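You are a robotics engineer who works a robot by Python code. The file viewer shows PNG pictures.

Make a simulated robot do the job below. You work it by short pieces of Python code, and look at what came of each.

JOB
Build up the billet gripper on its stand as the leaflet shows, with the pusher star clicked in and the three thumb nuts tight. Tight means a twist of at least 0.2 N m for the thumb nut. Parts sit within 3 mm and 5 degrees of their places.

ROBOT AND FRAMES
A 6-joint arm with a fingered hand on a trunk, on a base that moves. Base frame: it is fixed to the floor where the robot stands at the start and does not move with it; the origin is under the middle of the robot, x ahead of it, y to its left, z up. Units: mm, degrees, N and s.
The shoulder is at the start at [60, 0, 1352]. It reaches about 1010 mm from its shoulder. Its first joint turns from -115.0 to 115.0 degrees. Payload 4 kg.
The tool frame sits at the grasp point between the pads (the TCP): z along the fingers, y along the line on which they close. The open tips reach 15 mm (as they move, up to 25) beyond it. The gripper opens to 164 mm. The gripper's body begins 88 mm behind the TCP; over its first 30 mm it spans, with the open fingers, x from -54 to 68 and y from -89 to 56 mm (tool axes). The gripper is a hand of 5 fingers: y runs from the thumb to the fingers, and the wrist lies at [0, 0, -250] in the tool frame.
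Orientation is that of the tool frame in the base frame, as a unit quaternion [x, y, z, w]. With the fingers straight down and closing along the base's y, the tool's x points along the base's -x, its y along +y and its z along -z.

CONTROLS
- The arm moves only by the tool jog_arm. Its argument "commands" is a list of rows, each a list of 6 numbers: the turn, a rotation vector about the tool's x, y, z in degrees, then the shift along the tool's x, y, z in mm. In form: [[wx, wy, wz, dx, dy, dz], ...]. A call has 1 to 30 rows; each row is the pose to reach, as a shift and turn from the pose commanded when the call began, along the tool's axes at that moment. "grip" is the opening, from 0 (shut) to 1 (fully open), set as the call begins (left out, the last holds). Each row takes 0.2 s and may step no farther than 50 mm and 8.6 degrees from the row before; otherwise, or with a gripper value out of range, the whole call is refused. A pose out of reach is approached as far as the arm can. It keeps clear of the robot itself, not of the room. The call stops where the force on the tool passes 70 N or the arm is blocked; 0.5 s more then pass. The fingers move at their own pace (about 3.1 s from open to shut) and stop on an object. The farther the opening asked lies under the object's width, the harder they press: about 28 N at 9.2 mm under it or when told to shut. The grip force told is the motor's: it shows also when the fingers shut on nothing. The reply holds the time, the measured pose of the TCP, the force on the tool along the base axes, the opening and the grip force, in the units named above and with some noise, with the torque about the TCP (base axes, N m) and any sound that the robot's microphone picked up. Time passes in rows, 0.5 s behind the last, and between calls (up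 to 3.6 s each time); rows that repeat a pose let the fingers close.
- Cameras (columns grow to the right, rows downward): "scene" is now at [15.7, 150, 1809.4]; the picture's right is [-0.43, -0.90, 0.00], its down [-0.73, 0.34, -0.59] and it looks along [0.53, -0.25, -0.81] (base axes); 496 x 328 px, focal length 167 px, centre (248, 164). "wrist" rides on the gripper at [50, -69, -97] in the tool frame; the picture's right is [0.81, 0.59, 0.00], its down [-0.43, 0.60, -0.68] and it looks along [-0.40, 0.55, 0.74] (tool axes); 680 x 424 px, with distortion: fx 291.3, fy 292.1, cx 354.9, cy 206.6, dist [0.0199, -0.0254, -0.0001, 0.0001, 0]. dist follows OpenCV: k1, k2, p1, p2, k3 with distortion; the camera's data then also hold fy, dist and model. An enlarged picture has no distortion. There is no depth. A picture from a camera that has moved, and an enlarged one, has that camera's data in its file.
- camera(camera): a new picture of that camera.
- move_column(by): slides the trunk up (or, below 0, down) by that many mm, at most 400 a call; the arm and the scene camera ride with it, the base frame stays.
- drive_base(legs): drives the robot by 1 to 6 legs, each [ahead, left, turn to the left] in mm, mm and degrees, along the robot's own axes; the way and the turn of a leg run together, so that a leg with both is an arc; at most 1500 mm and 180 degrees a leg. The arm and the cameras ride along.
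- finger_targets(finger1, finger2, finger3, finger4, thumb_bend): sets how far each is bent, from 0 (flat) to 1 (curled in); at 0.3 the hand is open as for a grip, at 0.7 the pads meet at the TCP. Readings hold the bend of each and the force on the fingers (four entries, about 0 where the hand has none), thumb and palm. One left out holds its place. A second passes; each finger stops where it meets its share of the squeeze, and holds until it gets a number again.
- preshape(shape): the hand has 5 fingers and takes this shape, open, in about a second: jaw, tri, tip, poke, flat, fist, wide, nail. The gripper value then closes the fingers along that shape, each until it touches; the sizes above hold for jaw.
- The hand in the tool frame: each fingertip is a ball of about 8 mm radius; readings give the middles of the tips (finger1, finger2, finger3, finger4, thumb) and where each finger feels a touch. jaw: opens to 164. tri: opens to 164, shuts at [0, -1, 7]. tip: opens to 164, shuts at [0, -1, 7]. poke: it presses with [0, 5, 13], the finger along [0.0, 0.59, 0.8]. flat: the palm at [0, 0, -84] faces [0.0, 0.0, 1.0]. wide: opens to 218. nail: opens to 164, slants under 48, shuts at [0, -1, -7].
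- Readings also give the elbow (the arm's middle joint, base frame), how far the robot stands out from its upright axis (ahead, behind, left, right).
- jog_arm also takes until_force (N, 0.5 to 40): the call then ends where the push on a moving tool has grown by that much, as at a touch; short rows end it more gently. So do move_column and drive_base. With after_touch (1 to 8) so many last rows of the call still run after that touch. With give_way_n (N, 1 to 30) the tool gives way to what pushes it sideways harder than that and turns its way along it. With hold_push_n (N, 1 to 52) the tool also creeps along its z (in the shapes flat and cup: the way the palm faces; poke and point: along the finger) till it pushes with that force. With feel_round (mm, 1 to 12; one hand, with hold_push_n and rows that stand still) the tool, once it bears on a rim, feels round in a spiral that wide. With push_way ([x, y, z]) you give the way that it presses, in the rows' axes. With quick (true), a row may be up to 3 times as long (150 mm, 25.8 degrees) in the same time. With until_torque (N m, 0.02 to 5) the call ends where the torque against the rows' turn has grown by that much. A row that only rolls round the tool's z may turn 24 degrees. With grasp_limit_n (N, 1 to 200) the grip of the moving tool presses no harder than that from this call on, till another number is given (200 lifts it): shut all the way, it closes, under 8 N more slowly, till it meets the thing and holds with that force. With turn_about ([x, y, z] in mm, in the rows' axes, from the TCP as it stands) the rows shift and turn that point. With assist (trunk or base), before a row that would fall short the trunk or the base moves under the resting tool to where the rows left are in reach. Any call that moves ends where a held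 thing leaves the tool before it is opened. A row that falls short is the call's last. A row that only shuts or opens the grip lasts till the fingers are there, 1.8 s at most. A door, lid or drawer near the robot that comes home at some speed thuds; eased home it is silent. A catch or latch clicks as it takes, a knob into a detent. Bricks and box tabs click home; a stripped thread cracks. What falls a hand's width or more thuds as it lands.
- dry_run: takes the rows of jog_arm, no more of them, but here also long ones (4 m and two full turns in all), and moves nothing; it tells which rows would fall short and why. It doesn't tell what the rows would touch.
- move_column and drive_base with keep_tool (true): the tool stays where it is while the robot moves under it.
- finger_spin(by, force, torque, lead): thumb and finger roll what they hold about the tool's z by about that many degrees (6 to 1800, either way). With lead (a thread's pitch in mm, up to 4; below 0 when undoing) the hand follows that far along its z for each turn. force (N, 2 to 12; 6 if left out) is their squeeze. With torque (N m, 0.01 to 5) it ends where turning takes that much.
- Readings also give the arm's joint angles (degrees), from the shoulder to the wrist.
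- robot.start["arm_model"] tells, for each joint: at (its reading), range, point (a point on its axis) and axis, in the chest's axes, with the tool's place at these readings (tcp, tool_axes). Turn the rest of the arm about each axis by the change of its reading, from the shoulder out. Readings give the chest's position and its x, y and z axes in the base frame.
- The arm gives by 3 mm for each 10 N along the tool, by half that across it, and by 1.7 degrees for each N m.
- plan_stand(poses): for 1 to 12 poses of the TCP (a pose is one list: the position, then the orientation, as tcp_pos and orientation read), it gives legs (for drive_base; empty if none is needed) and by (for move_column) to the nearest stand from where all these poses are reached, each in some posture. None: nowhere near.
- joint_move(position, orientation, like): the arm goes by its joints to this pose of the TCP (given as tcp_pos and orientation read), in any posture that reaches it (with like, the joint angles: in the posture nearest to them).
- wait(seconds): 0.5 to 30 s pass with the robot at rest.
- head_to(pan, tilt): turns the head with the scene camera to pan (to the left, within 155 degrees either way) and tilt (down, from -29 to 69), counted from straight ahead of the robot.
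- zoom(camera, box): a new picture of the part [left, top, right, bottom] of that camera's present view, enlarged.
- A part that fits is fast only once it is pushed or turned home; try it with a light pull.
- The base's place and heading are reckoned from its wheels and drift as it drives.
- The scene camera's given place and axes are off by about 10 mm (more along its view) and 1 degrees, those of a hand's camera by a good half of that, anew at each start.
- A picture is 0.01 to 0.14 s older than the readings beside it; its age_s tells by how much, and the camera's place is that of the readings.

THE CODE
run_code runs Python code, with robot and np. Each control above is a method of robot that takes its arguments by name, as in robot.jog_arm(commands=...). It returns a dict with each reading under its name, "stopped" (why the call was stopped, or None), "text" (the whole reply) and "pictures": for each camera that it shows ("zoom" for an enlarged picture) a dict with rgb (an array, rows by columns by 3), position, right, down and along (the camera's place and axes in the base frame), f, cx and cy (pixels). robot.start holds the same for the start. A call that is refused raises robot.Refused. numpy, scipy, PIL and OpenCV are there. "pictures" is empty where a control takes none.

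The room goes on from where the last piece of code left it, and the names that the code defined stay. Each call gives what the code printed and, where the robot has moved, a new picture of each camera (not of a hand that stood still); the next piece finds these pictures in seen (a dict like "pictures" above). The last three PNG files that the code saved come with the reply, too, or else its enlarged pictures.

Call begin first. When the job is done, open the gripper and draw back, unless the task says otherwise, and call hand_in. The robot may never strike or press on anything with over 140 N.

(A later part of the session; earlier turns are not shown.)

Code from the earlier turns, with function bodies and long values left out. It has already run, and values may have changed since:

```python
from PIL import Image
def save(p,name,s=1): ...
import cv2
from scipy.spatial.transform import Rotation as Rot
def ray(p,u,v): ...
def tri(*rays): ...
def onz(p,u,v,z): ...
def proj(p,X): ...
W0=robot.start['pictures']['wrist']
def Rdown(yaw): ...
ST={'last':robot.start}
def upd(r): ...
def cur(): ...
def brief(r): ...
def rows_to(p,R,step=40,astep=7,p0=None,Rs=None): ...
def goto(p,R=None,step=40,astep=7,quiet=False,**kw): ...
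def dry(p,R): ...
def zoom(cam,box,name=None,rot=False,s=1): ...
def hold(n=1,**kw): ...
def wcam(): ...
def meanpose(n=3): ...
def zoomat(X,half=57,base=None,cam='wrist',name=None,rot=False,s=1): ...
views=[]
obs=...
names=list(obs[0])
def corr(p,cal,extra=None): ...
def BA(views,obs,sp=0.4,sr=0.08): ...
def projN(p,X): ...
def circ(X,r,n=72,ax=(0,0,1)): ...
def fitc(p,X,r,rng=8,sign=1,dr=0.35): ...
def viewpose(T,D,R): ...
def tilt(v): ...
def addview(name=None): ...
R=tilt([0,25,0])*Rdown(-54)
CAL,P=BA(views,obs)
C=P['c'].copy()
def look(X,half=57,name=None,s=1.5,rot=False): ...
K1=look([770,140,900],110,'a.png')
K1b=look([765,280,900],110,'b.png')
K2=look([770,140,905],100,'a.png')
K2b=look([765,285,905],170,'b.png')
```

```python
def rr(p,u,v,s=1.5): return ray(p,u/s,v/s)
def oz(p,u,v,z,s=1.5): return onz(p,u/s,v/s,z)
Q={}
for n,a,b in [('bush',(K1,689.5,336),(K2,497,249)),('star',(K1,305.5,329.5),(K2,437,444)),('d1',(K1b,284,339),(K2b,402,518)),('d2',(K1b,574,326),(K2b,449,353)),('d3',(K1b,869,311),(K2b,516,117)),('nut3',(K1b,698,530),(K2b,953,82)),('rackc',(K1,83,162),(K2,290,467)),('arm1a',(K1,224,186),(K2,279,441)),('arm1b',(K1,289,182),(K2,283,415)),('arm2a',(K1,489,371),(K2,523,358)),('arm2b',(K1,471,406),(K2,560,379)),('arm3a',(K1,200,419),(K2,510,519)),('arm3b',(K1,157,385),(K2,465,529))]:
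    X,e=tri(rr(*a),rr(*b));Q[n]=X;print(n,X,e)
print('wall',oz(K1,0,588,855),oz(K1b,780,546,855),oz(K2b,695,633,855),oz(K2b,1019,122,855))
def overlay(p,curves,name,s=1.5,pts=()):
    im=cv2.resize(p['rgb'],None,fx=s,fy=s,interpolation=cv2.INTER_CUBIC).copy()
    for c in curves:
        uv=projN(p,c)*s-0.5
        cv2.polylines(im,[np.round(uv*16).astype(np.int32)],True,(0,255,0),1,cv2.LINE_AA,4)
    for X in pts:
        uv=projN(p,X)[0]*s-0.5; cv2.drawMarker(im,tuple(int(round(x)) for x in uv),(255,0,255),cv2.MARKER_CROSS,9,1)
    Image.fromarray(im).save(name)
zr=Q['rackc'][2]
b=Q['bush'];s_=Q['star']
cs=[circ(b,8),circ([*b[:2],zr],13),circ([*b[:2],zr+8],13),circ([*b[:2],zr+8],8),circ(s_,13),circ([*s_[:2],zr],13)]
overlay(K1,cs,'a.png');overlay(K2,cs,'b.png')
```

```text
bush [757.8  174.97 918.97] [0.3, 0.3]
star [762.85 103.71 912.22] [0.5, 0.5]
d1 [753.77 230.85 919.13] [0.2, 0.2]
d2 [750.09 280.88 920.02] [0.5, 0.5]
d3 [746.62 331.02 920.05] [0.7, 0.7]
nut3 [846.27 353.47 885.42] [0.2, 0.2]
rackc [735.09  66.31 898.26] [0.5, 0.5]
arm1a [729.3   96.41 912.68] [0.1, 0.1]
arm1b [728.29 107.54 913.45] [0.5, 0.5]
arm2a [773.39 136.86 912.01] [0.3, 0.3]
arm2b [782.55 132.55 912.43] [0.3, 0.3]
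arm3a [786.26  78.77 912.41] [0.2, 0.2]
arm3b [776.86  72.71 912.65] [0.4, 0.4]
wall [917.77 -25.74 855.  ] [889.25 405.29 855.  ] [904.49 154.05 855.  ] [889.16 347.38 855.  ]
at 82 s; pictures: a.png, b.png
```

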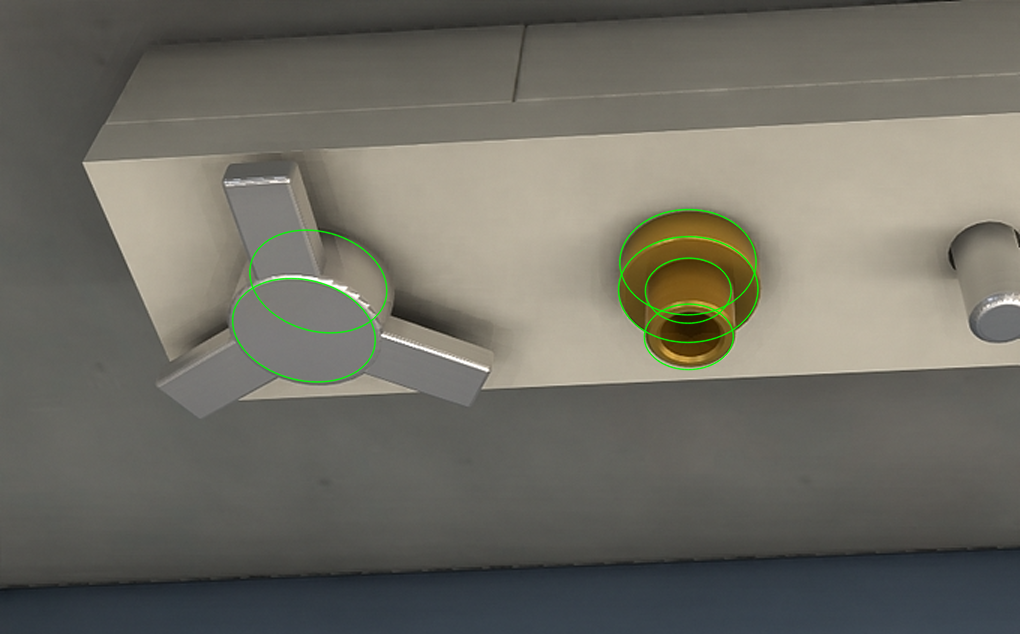

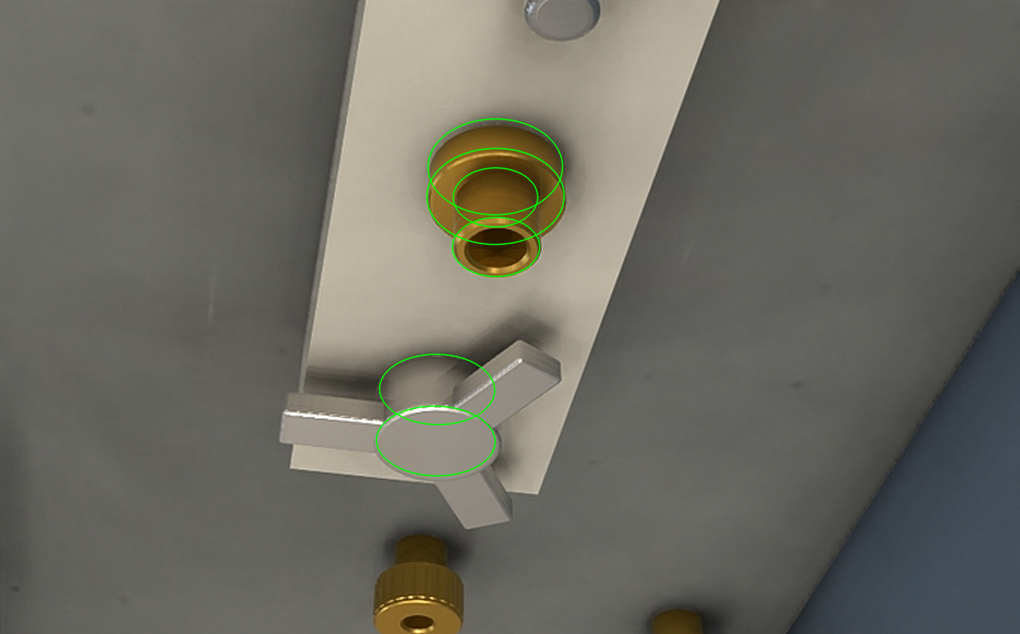

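```python
def settle(p,R,n=3,tol=0.45,atol=0.2,step=40,**kw):
    r=goto(p,R,quiet=True,step=step,**kw)
    for i in range(n):
        if r['stopped']: break
        r=upd(robot.wait(seconds=0.5))
        c,Rc=cur()
        if np.linalg.norm(c-p)<tol*1.7 and np.degrees((Rc.inv()*R).magnitude())<atol*1.5: break
        r=goto(p,R,quiet=True)
    brief(r); return r
def tips(r=None):
    r=r or ST['last']; return np.array(r['tcp_pos'])+Rot.from_quat(r['orientation']).apply(np.array(r['fingertips']))
goto([700,200,1010],Rdown(-20))
upd(robot.preshape(shape='tip'))
hold(2,grip=34/164)
b=Q['bush']
settle([b[0],b[1],950],Rdown(-20))
print(ST['last']['fingertips'],ST['last']['grip_width'])
K3=look(b,100)
overlay(K3,[circ(b,8),circ([*b[:2],zr],13)],'a.png',pts=tips())
S=robot.camera(camera='scene')['pictures']['scene']
zoomat([b[0],b[1],990],42,S,cam='scene',name='b.png',s=2)
```

```text
t 86.0 pos [ 698.   199.8 1010.2] ypr [-20.04  -0.25   0.07] F [0.2, 0.1, 0.0] T [-0.02, 0.01, -0.02] w 216.9 ff 0.1 stop None
t 94.9 pos [759.4 176.  950.7] ypr [-19.7    0.21   0.15] F [-0.4, 0.1, -0.5] T [0.01, 0.01, 0.0] w 33.2 ff 0.0 stop None
[[111.2, -36.7, -8.8], [16.0, 19.5, 7.3], [-14.8, 19.2, 7.4], [-109.3, -35.2, -7.3], [-0.1, -24.9, 6.9]] 33.2
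at 95 s; pictures: scene, wrist, a.png, b.png
```

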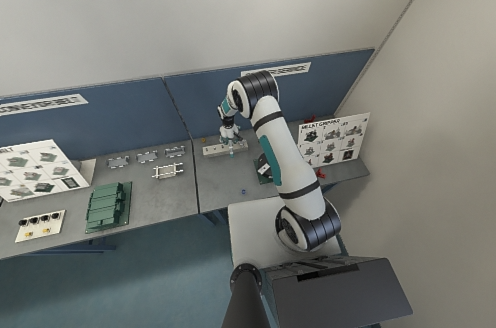

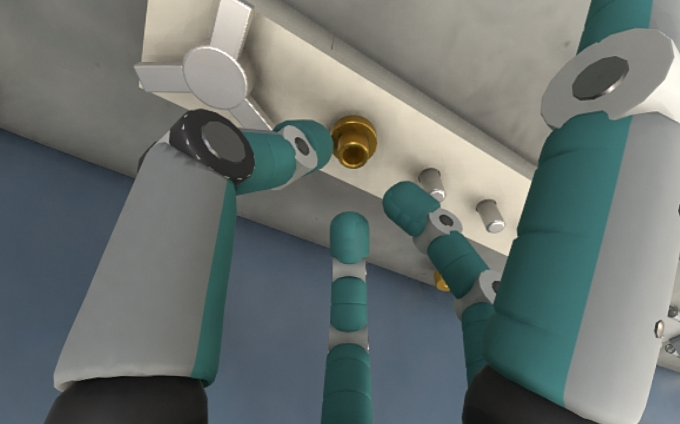

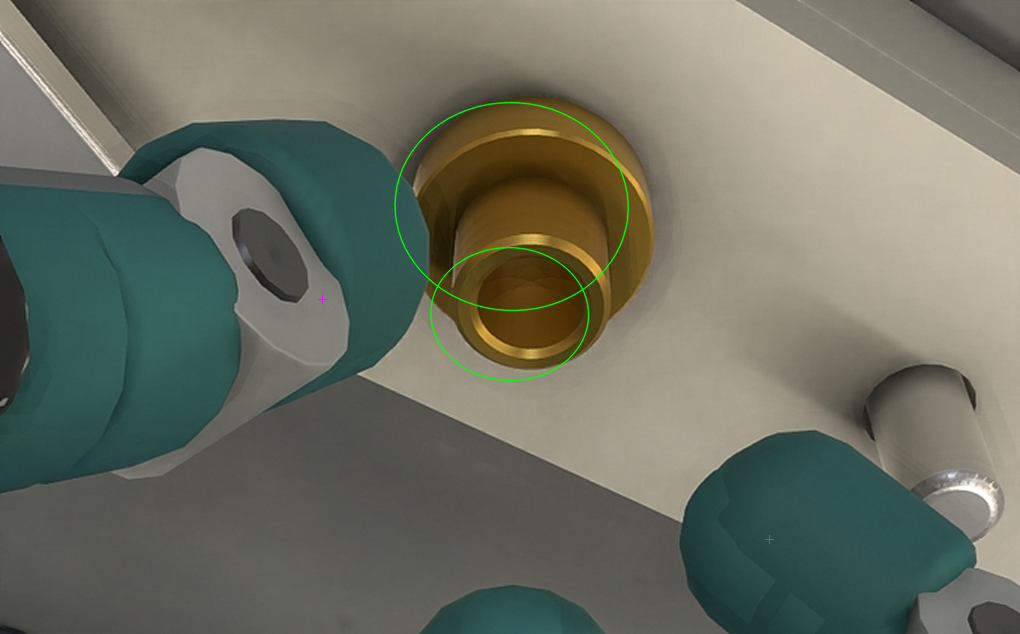

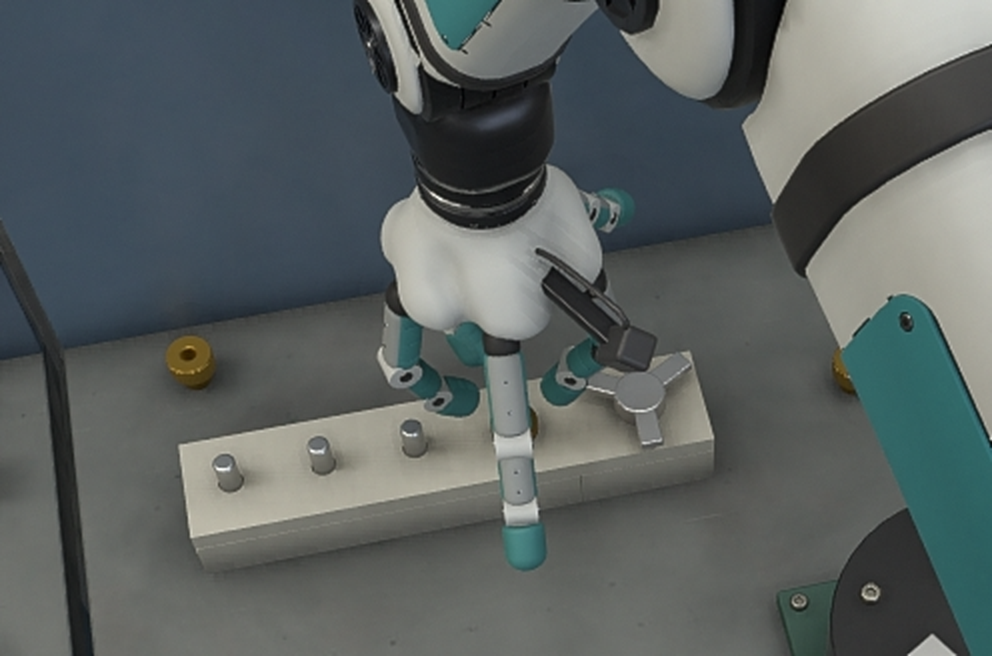

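```python
def camtool(p):
    c,Rc=cur(); return Rc.inv().apply(p['position']-c)
def bushpos():
    K=look(Q['bush'],70)
    uv,s=fitc(K,Q['bush'],5.6,40,sign=1,dr=0.3)
    return onz(K,*uv,Q['bush'][2]),round(s,2),K
for d in [(0,0,0),(0,0,0),(0,0,0),(2,0,0),(2,0,0),(-2,0,0),(-2,0,0),(0,2,0),(0,-2,0),(0,0,-5),(0,0,5),(0,0,0)]:
    r=upd(robot.jog_arm(commands=[[0,0,0,*d]]))
    p1=r['tcp_pos']
    r=upd(robot.wait(seconds=0.5))
    X,s,K=bushpos()
    print(d,p1,r['tcp_pos'],r['orientation'],'cam',camtool(K),'bush',X,s,'rel',X-cur()[0])
overlay(K,[circ(X,5.6),circ(X,8)],'a.png')
```

```text
(0, 0, 0) [759.0, 175.9, 950.8] [759.1, 175.9, 950.7] [0.171, 0.985, 0.001, -0.001] cam [ 53.16 -68.93 -95.48] bush [755.29 175.89 918.97] 0.68 rel [ -3.81  -0.01 -31.73]
(0, 0, 0) [759.1, 175.8, 950.7] [759.1, 175.8, 950.7] [0.171, 0.985, 0.001, -0.001] cam [ 53.29 -68.87 -95.48] bush [755.19 175.9  918.97] 0.68 rel [ -3.91   0.1  -31.73]
(0, 0, 0) [759.1, 175.8, 950.7] [759.1, 175.8, 950.7] [0.171, 0.985, 0.001, -0.001] cam [ 53.29 -68.87 -95.48] bush [755.19 175.9  918.97] 0.68 rel [ -3.91   0.1  -31.73]
(2, 0, 0) [757.5, 178.8, 949.5] [757.4, 178.8, 949.4] [0.171, 0.985, 0.001, -0.001] cam [ 52.41 -70.15 -96.98] bush [755.87 176.27 918.97] 0.7 rel [ -1.53  -2.53 -30.43]
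(2, 0, 0) [756.5, 177.1, 950.3] [756.4, 177.3, 950.1] [0.171, 0.985, 0.001, -0.001] cam [ 53.75 -66.7  -95.68] bush [755.67 177.56 918.97] 0.71 rel [ -0.73   0.26 -31.13]
(-2, 0, 0) [757.2, 177.4, 948.7] [757.2, 177.3, 948.8] [0.171, 0.985, 0.001, -0.001] cam [ 52.89 -69.68 -96.88] bush [755.57 176.12 918.97] 0.71 rel [ -1.63  -1.18 -29.83]
(-2, 0, 0) [759.1, 177.0, 949.1] [759.1, 177.0, 949.2] [0.171, 0.985, 0.001, -0.001] cam [ 52.93 -69.28 -95.38] bush [755.18 175.92 918.97] 0.69 rel [ -3.92  -1.08 -30.23]
(0, 2, 0) [760.1, 177.2, 950.0] [760.1, 177.2, 949.9] [0.171, 0.985, 0.001, -0.001] cam [ 53.63 -67.61 -96.08] bush [755.63 177.32 918.97] 0.67 rel [ -4.47   0.12 -30.93]
(0, -2, 0) [759.5, 176.8, 949.7] [759.5, 176.6, 949.7] [0.171, 0.985, 0.001, -0.001] cam [ 53.58 -69.82 -95.99] bush [754.77 175.72 918.97] 0.67 rel [ -4.73  -0.88 -30.73]
(0, 0, -5) [758.2, 175.7, 954.4] [758.5, 175.8, 954.3] [0.171, 0.985, 0.001, -0.001] cam [ 54.58 -68.8  -94.98] bush [753.93 176.35 918.97] 0.66 rel [ -4.57   0.55 -35.33]
(0, 0, 5) [758.4, 176.5, 949.6] [758.3, 176.4, 949.5] [0.171, 0.985, 0.001, -0.001] cam [ 52.46 -69.1  -96.08] bush [755.41 176.12 918.97] 0.69 rel [ -2.89  -0.28 -30.53]
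(0, 0, 0) [758.3, 176.3, 949.5] [758.3, 176.4, 949.5] [0.171, 0.985, 0.001, -0.001] cam [ 52.42 -69.2  -96.18] bush [755.45 176.05 918.97] 0.69 rel [ -2.85  -0.35 -30.53]
at 107 s; pictures: scene, wrist, a.png
```

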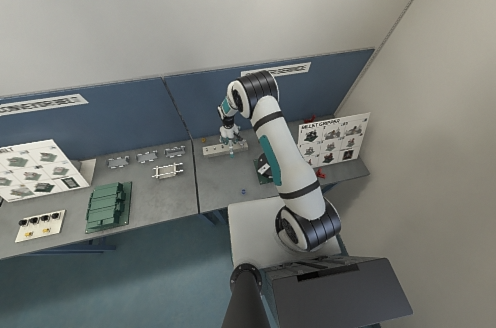

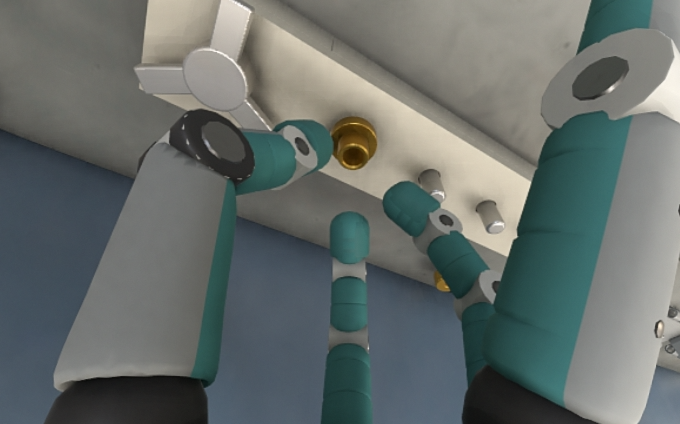

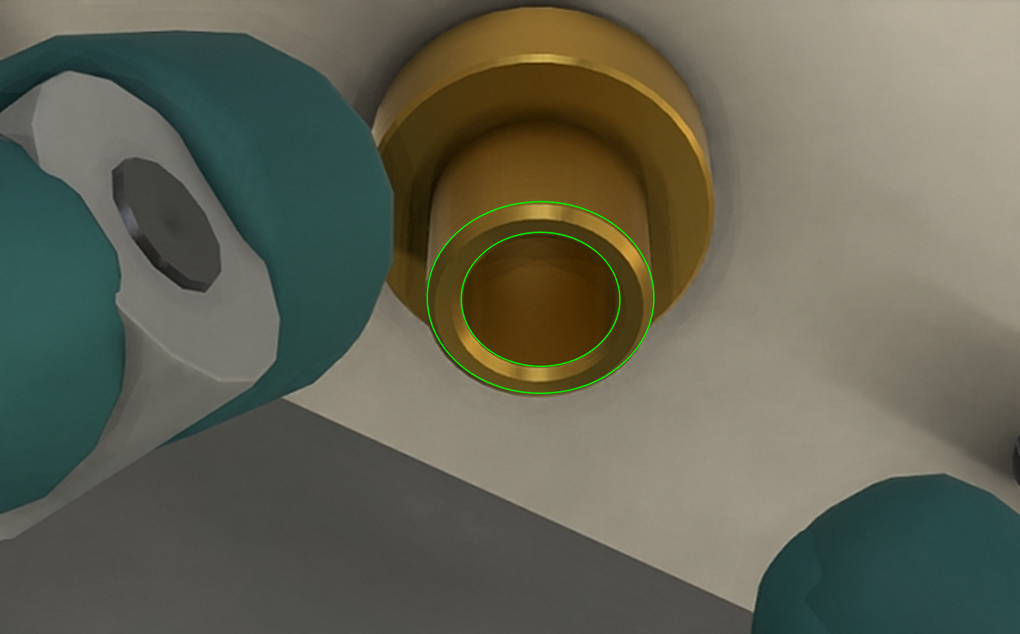

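```python
def Mof(p):
    M=np.c_[p['right'],p['down'],p['along']];U,_,Vt=np.linalg.svd(M);return U@Vt
log=[];acc=np.zeros(3)
for d in [(2,0,0),(2,0,0),(-2,0,0),(-2,0,0),(0,2,0),(0,-2,0),(0,-2,0),(0,2,0),(0,0,-5),(0,0,5),(.5,0,0),(.5,0,0),(-.5,0,0),(-.5,0,0),(0,.5,0),(0,-.5,0),(0,0,-1),(0,0,1),(0,0,-20),(0,0,20)]:
    r=upd(robot.jog_arm(commands=[[0,0,0,*d]])); acc=acc+d
    r=upd(robot.wait(seconds=0.5))
    b=wcam(); z=zoomat(Q['bush']+[-2,1,0],70,corr(b,CAL)); K=corr(z,CAL)
    uv,s=fitc(K,Q['bush']+[-2,1,0],5.6,20,sign=1,dr=0.3)
    xy=np.array([(uv[0]-K['cx'])/K['f'],(uv[1]-K['cy'])/K['f'],1])
    c,Rc=cur()
    log.append(dict(acc=acc.copy(),c=c,R=Rc,cp=b['position'],M=Mof(b),xy=xy))
ct=np.array([l['R'].inv().apply(l['cp']-l['c']) for l in log]); print('camtool',ct.mean(0),ct.std(0))
Rs=Rot.from_matrix([l['R'].as_matrix().T@l['M'] for l in log]); Rm=Rs.mean(); print(np.round(Rm.as_matrix(),4).tolist(),(Rs*Rm.inv()).as_rotvec(degrees=True).std(0))
print('orient sd',(Rot.from_matrix([l['M'] for l in log])*Rot.from_matrix(log[0]['M']).inv()).as_rotvec(degrees=True).std(0))
Rc=cur()[1]
e=np.array([l['c']-Rc.apply(l['acc']) for l in log]);print('tcp',e.mean(0),e.std(0))
e=np.array([l['cp']-Rc.apply(l['acc']) for l in log]);print('cam',e.mean(0),e.std(0))
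Mt=Rm.as_matrix()@Rot.from_rotvec(CAL[3:],degrees=True).as_matrix(); pt=ct.mean(0)+Rm.as_matrix()@CAL[:3]
for l in log:
    d=Mt@l['xy']; o=pt+l['acc']; print(l['acc'],o+d*(30.7-o[2])/d[2])
```

```text
camtool [ 49.77 -70.48 -96.77] [0.67 1.04 0.62]
[[0.8096, -0.4331, -0.3963], [0.587, 0.5949, 0.549], [-0.002, -0.6771, 0.7359]] [0.05 0.06 0.05]
orient sd [0.05 0.05 0.05]
tcp [758.13 176.96 948.87] [0.63 0.85 0.85]
cam [ 687.68  127.15 1045.65] [0.9  0.82 0.78]
[2. 0. 0.] [ 2.41 -0.87 30.7 ]
[4. 0. 0.] [ 2.   -1.52 30.7 ]
[2. 0. 0.] [ 1.38 -1.43 30.7 ]
[0. 0. 0.] [ 0.35 -0.68 30.7 ]
[0. 2. 0.] [ 0.85 -1.43 30.7 ]
[0. 0. 0.] [ 0.99 -1.5  30.7 ]
[ 0. -2.  0.] [ 1.07 -1.51 30.7 ]
[0. 0. 0.] [ 2.09 -1.3  30.7 ]
[ 0.  0. -5.] [ 0.82 -1.18 30.7 ]
[0. 0. 0.] [ 1.74 -1.14 30.7 ]
[0.5 0.  0. ] [ 2.27 -1.11 30.7 ]
[1. 0. 0.] [ 2.5  -1.17 30.7 ]
[0.5 0.  0. ] [ 2.77 -1.37 30.7 ]
[0. 0. 0.] [ 1.87 -0.93 30.7 ]
[0.  0.5 0. ] [ 2.15 -1.16 30.7 ]
[0. 0. 0.] [ 2.14 -0.72 30.7 ]
[ 0.  0. -1.] [ 1.84 -0.8  30.7 ]
[0. 0. 0.] [ 1.8  -2.34 30.7 ]
[  0.   0. -20.] [ 1.94 -0.82 30.7 ]
[0. 0. 0.] [ 1.46 -1.44 30.7 ]
at 127 s; pictures: scene, wrist, 277_zoom.png, 281_zoom.png, 285_zoom.png
```

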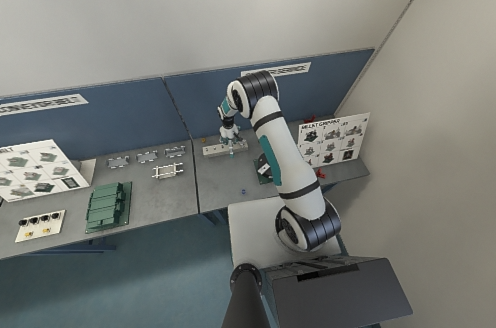

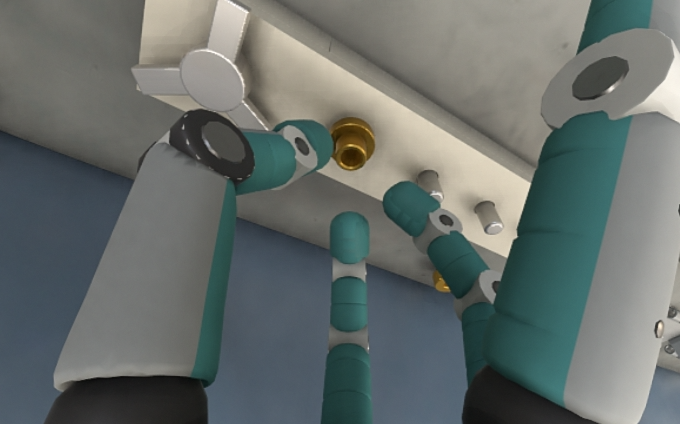

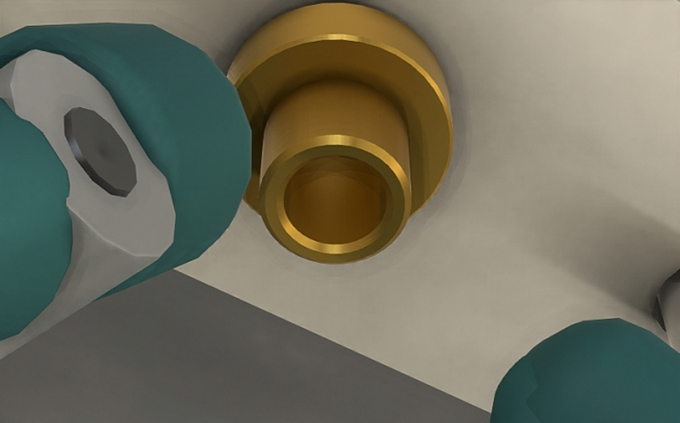

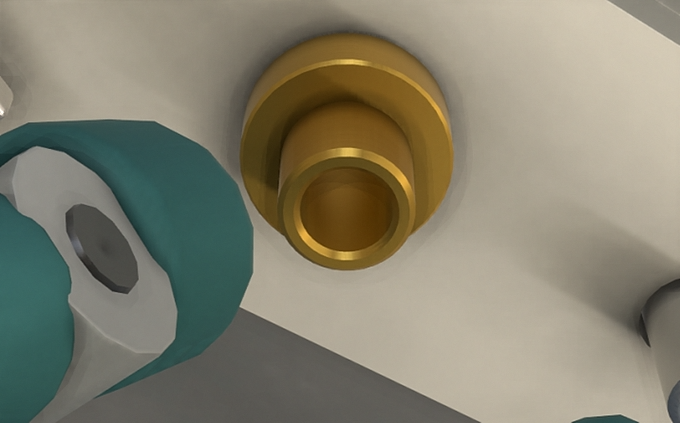

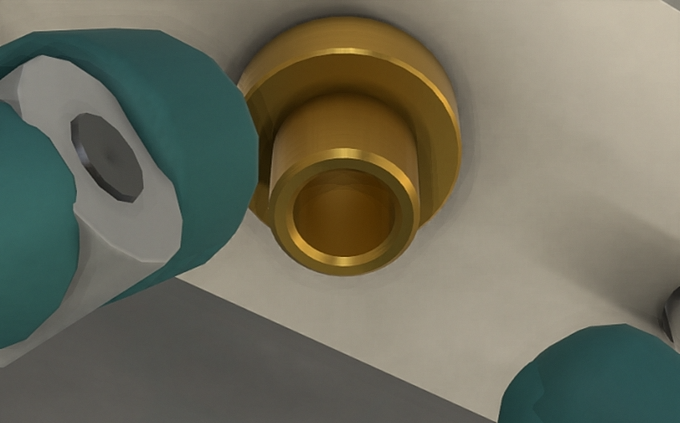

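```python
PT=np.array([49.9,-70.0,-96.8])+Rm.as_matrix()@CAL[:3]; MT=Mt.copy()
CMD={'p':np.array([758.13,176.96,948.87]),'R':cur()[1]}
def fuse(r,a=0.35):
    c,Rc=cur()
    CMD['p']=CMD['p']+a*(c-CMD['p'])
    CMD['R']=CMD['R']*Rot.from_rotvec(min(1,a*1.5)*(CMD['R'].inv()*Rc).as_rotvec())
def sync(): fuse(None,1.0)
def mv(p,R=None,step=40,astep=7,quiet=False,pause=0,**kw):
    if R is None: R=CMD['R']
    p=np.array(p,float)
    while True:
        rows=rows_to(p,R,step,astep,CMD['p'],CMD['R'])
        part=rows[:30-pause]; part=part+[part[-1]]*pause
        r=upd(robot.jog_arm(commands=part,**kw))
        l=np.array(part[-1])
        CMD['p']=CMD['p']+CMD['R'].apply(l[3:]); CMD['R']=CMD['R']*Rot.from_rotvec(l[:3],degrees=True)
        if r['stopped'] or 'hold_push_n' in kw or 'give_way_n' in kw: sync()
        elif np.linalg.norm(r['force'])<3.5:
            err=np.linalg.norm(cur()[0]-CMD['p'])
            fuse(r,0.3 if err<5 else 1)
        if len(rows)<=30-pause or r['stopped']: break
    if not quiet or r['stopped']: brief(r)
    return r
def rel(d,**kw): return mv(CMD['p']+np.array(d,float),**kw)
def fixcam(p):
    q=dict(p); Rc=cur()[1]; M=Rc.as_matrix()@MT
    q['position']=CMD['p']+Rc.apply(PT); q['right'],q['down'],q['along']=M.T
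    return q
def look(X,half=57,name=None,s=1.5):
    b=dict(W0); b=fixcam(b)
    return fixcam(zoomat(X,half,b,name=name,s=s))
def extra(r):
    t=r['text'].split('\n'); print([l for l in t if not any(l.startswith(k) for k in ('clock','tcp_pos','orientation','force:','ft_torque','grip_width','finger_force','shape','joint','elbow','trunk','robot x','stands','chest','head','bend'))])
b=Q['bush']=np.array([756.1,176.4,919.0])
mv([b[0],b[1],935],Rdown(-20),pause=1)
X,s,K=bushpos(); print(X,s,X-CMD['p'])
mv([X[0],X[1],922],Rdown(-20),step=5,until_force=4)
X,s,K=bushpos(); print(X,s,X-CMD['p'])
K=look(X,100); overlay(K,[circ(X,8),circ([*X[:2],906],13)],'a.png',pts=tips())
```

```text
t 127.6 pos [755.2 176.9 935.1] ypr [-20.04   0.21   0.15] F [0.0, 0.2, -1.2] T [-0.01, -0.02, -0.02] w 33.2 ff 0.0 stop None
[755.28 176.81 919.  ] 0.74 [ -0.55   0.26 -16.03]
t 128.6 pos [756.2 177.1 920.5] ypr [-20.04  -0.11  -0.02] F [0.2, 0.2, 0.1] T [0.0, 0.0, 0.02] w 33.2 ff 0.1 stop None
[755.5  176.85 919.  ] 0.76 [-0.06 -0.05 -2.55]
at 129 s; pictures: scene, wrist, a.png
```

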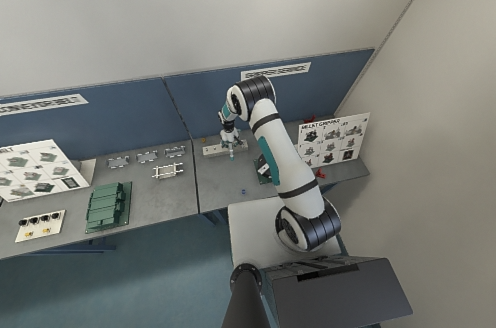

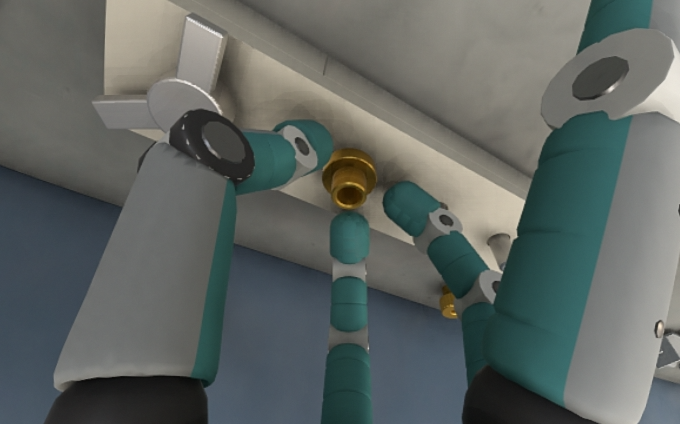

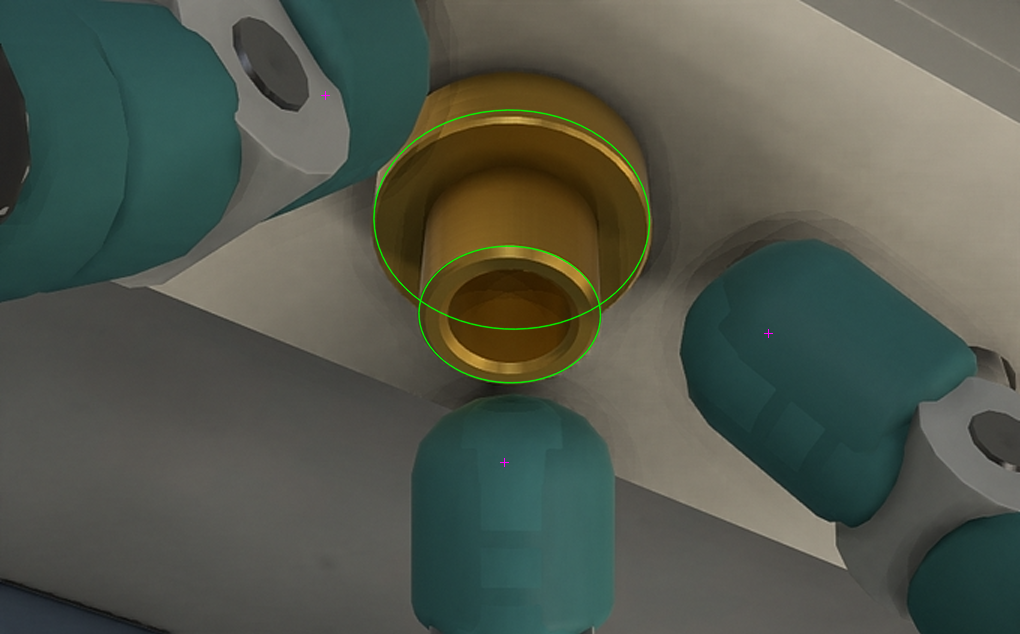

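```python
r=hold(4,grip=0,grasp_limit_n=15); brief(r); extra(r)
K=look(X,100,'a.png')
r=rel([0,0,6],step=3); extra(r)
r=rel([0,0,30],step=6); extra(r)
K=look(CMD['p']+[0,0,-12],100,'b.png')
```

```text
t 130.4 pos [756.  176.3 923. ] ypr [-20.15  -0.23  -0.04] F [0.0, -0.8, 3.1] T [0.01, -0.05, -0.03] w 8.6 ff 15.4 stop None
['mean force: [-0.07, -0.18, 1.57]', 'finger forces: [0.0, 8.7, 12.6, 0.0, 19.4, 0.0]', 'fingertips: [[99.7, -32.9, -0.3], [8.7, 12.0, 7.3], [-8.4, 12.3, 7.0], [-100.3, -33.5, 0.1], [0.0, -12.4, 7.2]]', 'touch: [-, [7.0, 9.1, 11.9], [-5.4, 9.5, 11.8], -, [0.0, -8.1, 8.3]]']
t 131.2 pos [755.9 176.5 925.6] ypr [-20.04  -0.11  -0.02] F [-0.3, 0.7, -0.2] T [0.0, 0.0, -0.01] w 8.8 ff 15.5 stop None
['finger forces: [0.1, 8.5, 11.1, 0.0, 18.1, 0.0]', 'fingertips: [[95.6, -31.1, 2.3], [8.7, 12.0, 7.3], [-8.4, 12.3, 7.0], [-95.3, -31.4, 1.6], [0.0, -12.4, 7.2]]', 'touch: [-, [7.3, 9.5, 11.5], [-6.0, 8.2, 9.9], -, [-0.4, -8.6, 7.0]]']
t 132.8 pos [755.2 175.6 957.4] ypr [-20.04  -0.23  -0.04] F [0.0, 0.2, -1.5] T [-0.03, 0.05, 0.01] w 8.8 ff 14.9 stop None
['finger forces: [0.1, 8.4, 11.0, 0.0, 18.1, 0.1]', 'fingertips: [[89.8, -28.5, 4.8], [8.7, 12.0, 7.3], [-8.4, 12.3, 7.0], [-89.5, -29.6, 4.7], [0.0, -12.4, 7.2]]', 'touch: [-, [6.9, 8.9, 12.3], [-5.9, 7.7, 9.6], -, [0.8, -8.2, 8.6]]']
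at 133 s; pictures: scene, wrist, a.png, b.png
```

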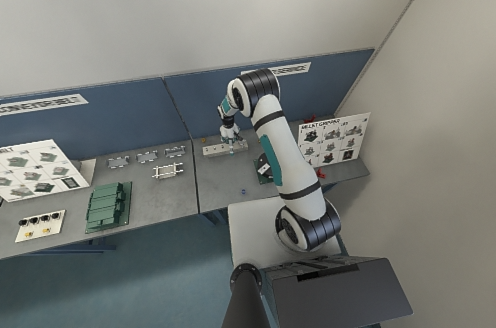

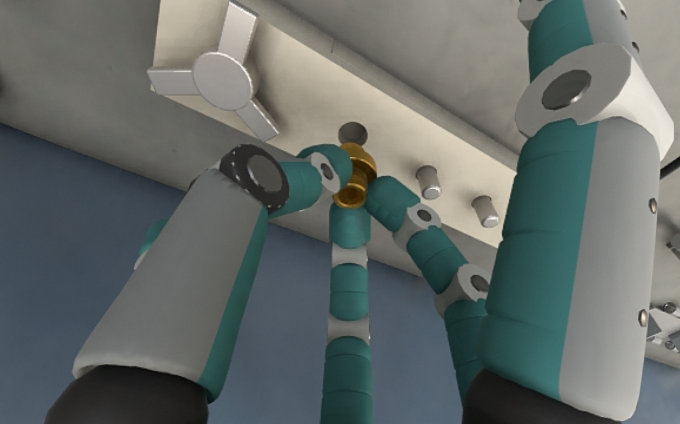

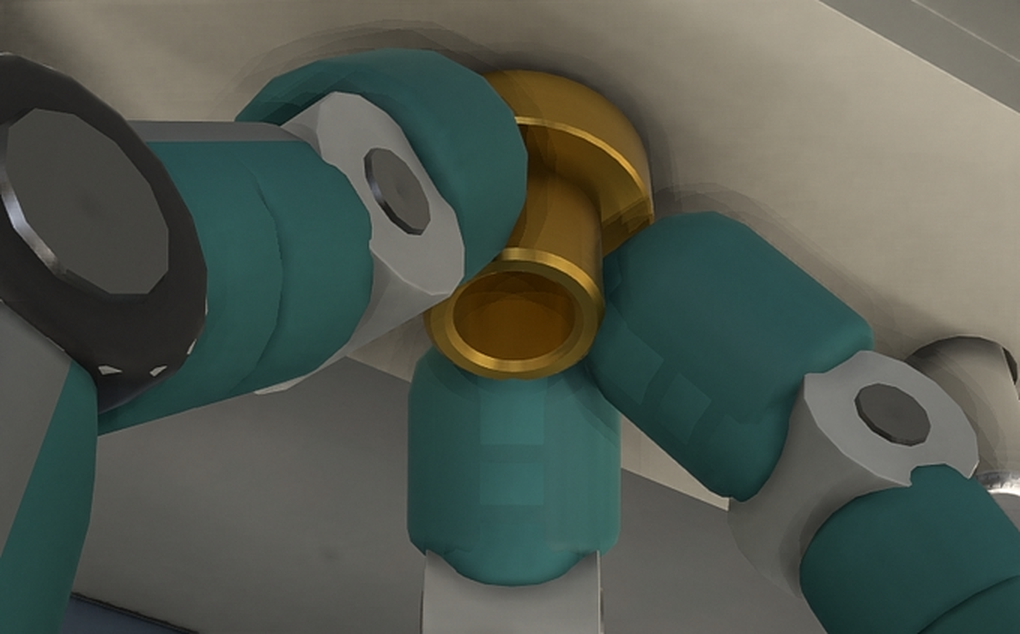

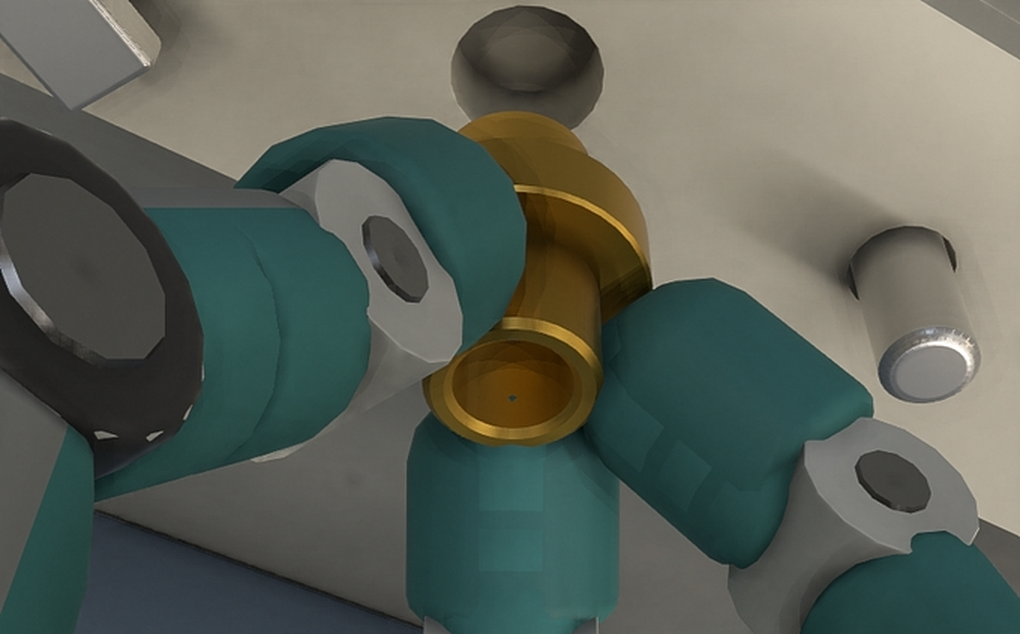

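```python
r=rel([0,0,70]); extra(r)
for i in range(4):
    r=upd(robot.wait(seconds=2)); print(r['bend'],r['fingertips'],r['grip_width'])
c=CMD['p']
top=c+[0,0,-2.6]
K=look(c+[0,0,-12],100)
uv,s=fitc(K,top,5.6,20);top=onz(K,*uv,top[2]);print(top-c,s)
overlay(K,[circ(top,8),circ(top-[0,0,13],13),circ(top-[0,0,21],13),circ(top-[0,0,33],7.6)],'a.png')
```

```text
t 133.7 pos [ 756.1  176.9 1027.8] ypr [-20.04  -0.23  -0.04] F [-0.3, -0.2, -0.6] T [-0.01, -0.01, -0.01] w 8.8 ff 15.2 stop None
['finger forces: [0.1, 8.2, 10.7, 0.0, 17.8, 0.0]', 'fingertips: [[89.8, -28.5, 4.8], [8.7, 12.0, 7.3], [-8.4, 12.3, 7.0], [-89.5, -29.6, 4.7], [0.0, -12.4, 7.2]]', 'touch: [-, [7.3, 8.4, 12.1], [-5.7, 7.9, 10.0], -, [-0.2, -8.0, 8.1]]']
[0.26, 0.67, 0.67, 0.26, 0.68] [[89.8, -28.5, 4.8], [8.1, 11.7, 7.2], [-7.9, 11.5, 6.7], [-89.5, -29.6, 4.7], [0.0, -12.4, 7.2]] 8.7
[0.26, 0.67, 0.67, 0.26, 0.68] [[89.8, -28.5, 4.8], [8.1, 11.7, 7.2], [-7.9, 11.5, 6.7], [-89.5, -29.6, 4.7], [0.0, -12.4, 7.2]] 8.7
[0.26, 0.67, 0.67, 0.26, 0.68] [[89.8, -28.5, 4.8], [8.1, 11.7, 7.2], [-7.9, 11.5, 6.7], [-89.5, -29.6, 4.7], [0.0, -12.4, 7.2]] 8.7
[0.26, 0.67, 0.67, 0.26, 0.68] [[89.8, -28.5, 4.8], [9.3, 10.9, 7.6], [-7.9, 11.5, 6.7], [-89.5, -29.6, 4.7], [-0.8, -13.0, 6.6]] 8.1
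[-0.82 -0.85 -2.6 ] 0.8002506808862817
at 142 s; pictures: scene, wrist, a.png
```

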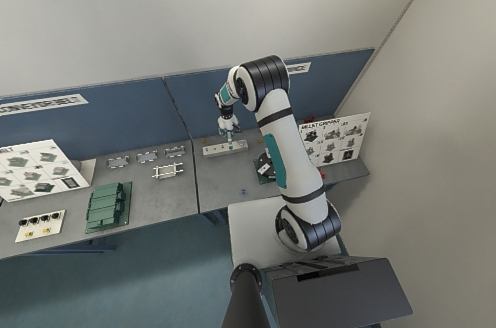

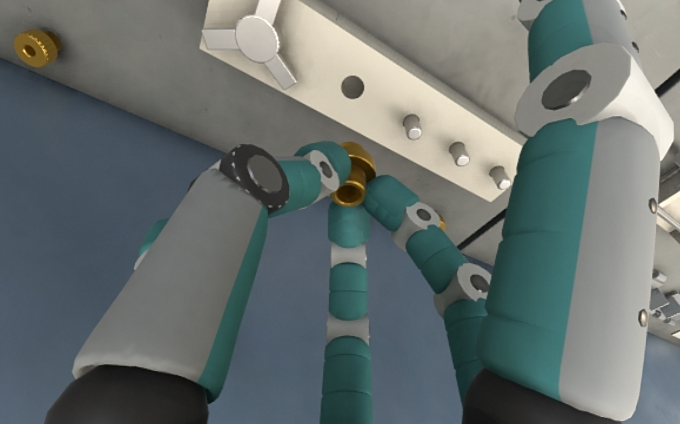

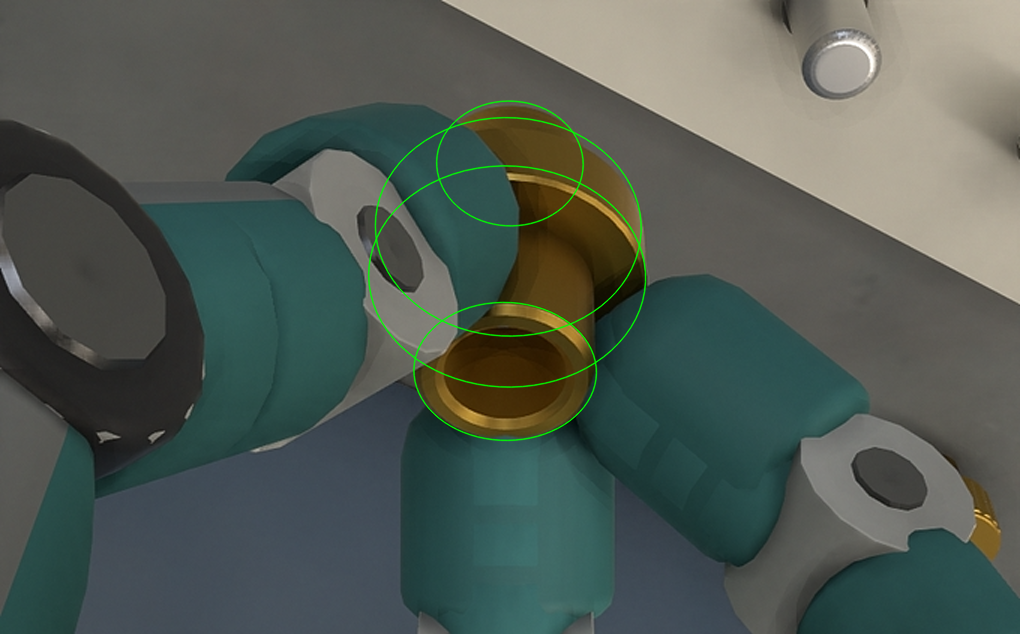

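```python
ang=3.85
def pol(r,a,z): return np.array([C[0]+r*np.cos(np.radians(a)),C[1]+r*np.sin(np.radians(a)),z])
def setbody(c,a):
    global C,ang,H,T_
    C=np.array(c,float); ang=a
    H={k:pol(60.2,ang+120*i,C[2]+14.2) for i,k in enumerate('ABC')}
    T_={k:pol(83.2,ang+120*i,C[2]+40.2) for i,k in enumerate('ABC')}
setbody([570.35,-42.38,949.8],3.85)
mv([C[0],C[1],1030],Rdown(-20))
mv([C[0]+.8,C[1]+.8,1008],Rdown(-20),pause=1)
K=look(C,100); uv,s=fitc(K,C,8.25,25); X=onz(K,*uv,C[2]); print(X,s,X-CMD['p'])
overlay(K,[circ(X,8.25)],'a.png')
```

```text
t 143.7 pos [ 572.2  -43.9 1032.1] ypr [-20.04  -0.13   0.09] F [0.0, -0.2, -1.5] T [0.02, 0.05, 0.04] w 8.4 ff 14.9 stop None
t 144.5 pos [ 569.9  -42.  1009.5] ypr [-20.15   0.13  -0.09] F [-0.2, -0.6, -0.7] T [0.02, -0.02, 0.0] w 8.3 ff 14.8 stop None
[568.9  -40.85 949.8 ] 0.7957159437260457 [ -1.87   0.86 -58.65]
at 145 s; pictures: scene, wrist, a.png
```

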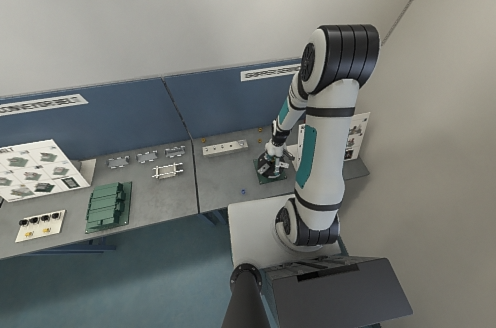

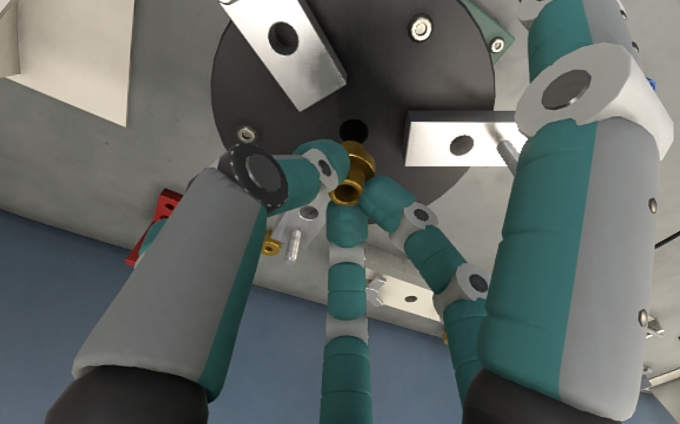

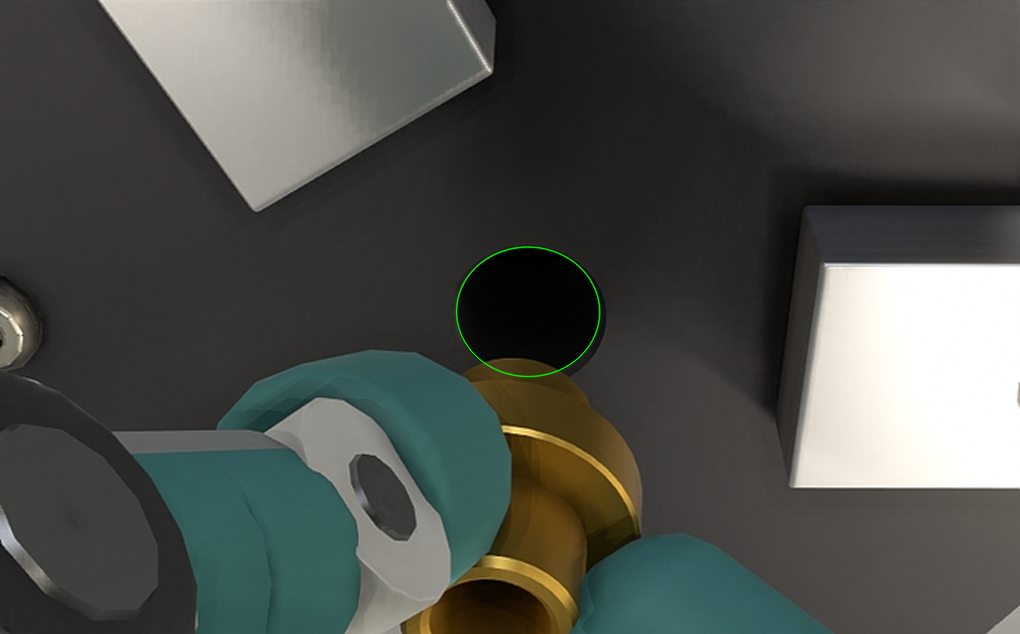

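```python
def heldtop(dz,r,guess=(0,0),half=70,sign=1,rng=25):
    c=CMD['p'];top=c+[guess[0],guess[1],dz]
    K=look(top,half);uv,s=fitc(K,top,r,rng,sign=sign);top=onz(K,*uv,top[2]);return top-c,round(s,2)
o,s=heldtop(-2.6,5.6);print(o,s)
mv([X[0]-o[0],X[1]-o[1],990],step=6,pause=1,until_force=4)
o,s=heldtop(-2.6,5.6);print(o,s)
K=look(C+[0,0,8],80); uv,s=fitc(K,X,8.25,15); X2=onz(K,*uv,C[2]); print(X2,s,X2-CMD['p'])
top=CMD['p']+o
overlay(K,[circ(X2,8.25),circ(top-[0,0,33],7.6),circ(top-[0,0,12.3],13)],'a.png')
```

```text
[-0.62 -2.05 -2.6 ] 0.82
t 145.9 pos [569.  -39.8 990.2] ypr [-20.15   0.13  -0.09] F [-0.3, 0.2, -0.4] T [-0.02, 0.0, -0.03] w 8.4 ff 14.6 stop None
[-0.79 -1.97 -2.6 ] 0.98
[568.81 -41.82 949.8 ] 0.3107365643627016 [ -0.55  -2.72 -40.26]
at 146 s; pictures: scene, wrist, a.png
```

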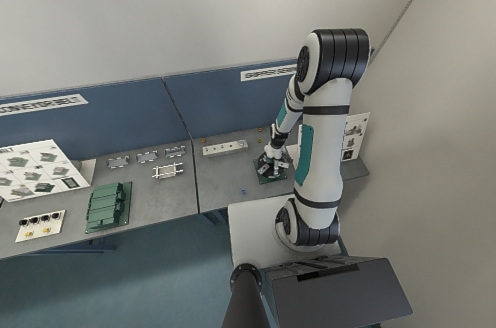

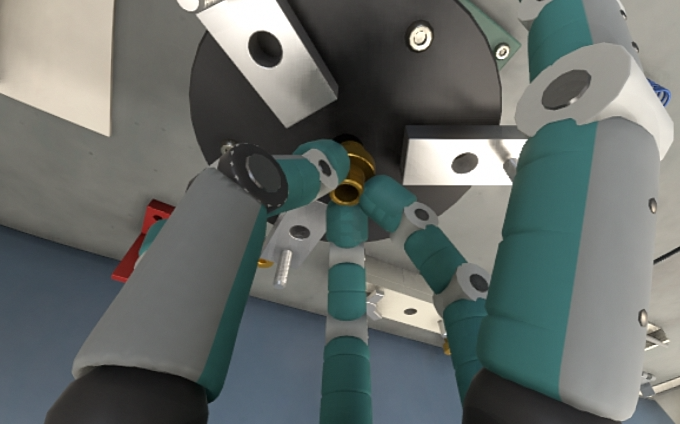

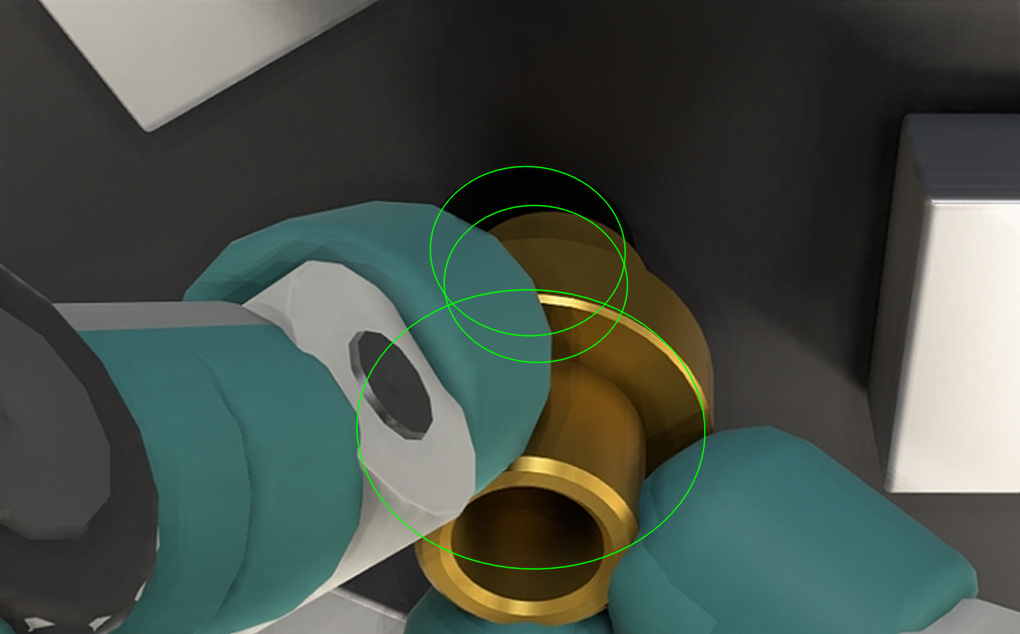

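```python
rel([1.1,-2.1,-1],pause=1)
K=look(C+[0,0,8],80,'a.png')
r=rel([0,0,-17],step=1.5,until_force=5); extra(r)
K=look(C+[0,0,8],80,'b.png')
```

```text
t 146.4 pos [571.5 -40.7 988.8] ypr [-20.15   0.13  -0.09] F [0.2, 0.9, -0.9] T [-0.01, -0.02, -0.03] w 8.0 ff 14.4 stop None
t 149.3 pos [570.6 -41.  973.6] ypr [-20.15   0.02  -0.11] F [-0.6, 0.1, 2.3] T [0.08, -0.08, 0.02] w 8.1 ff 14.9 stop None
['finger forces: [0.1, 10.2, 12.3, 0.1, 16.2, 0.0]', 'fingertips: [[89.8, -28.5, 4.8], [8.2, 11.1, 6.3], [-8.6, 10.2, 7.4], [-89.5, -29.6, 4.7], [-0.3, -12.1, 6.8]]', 'touch: [-, [5.7, 6.6, 7.7], [-6.7, 7.1, 11.3], -, [-0.3, -7.7, 8.1]]']
at 149 s; pictures: scene, wrist, a.png, b.png
```

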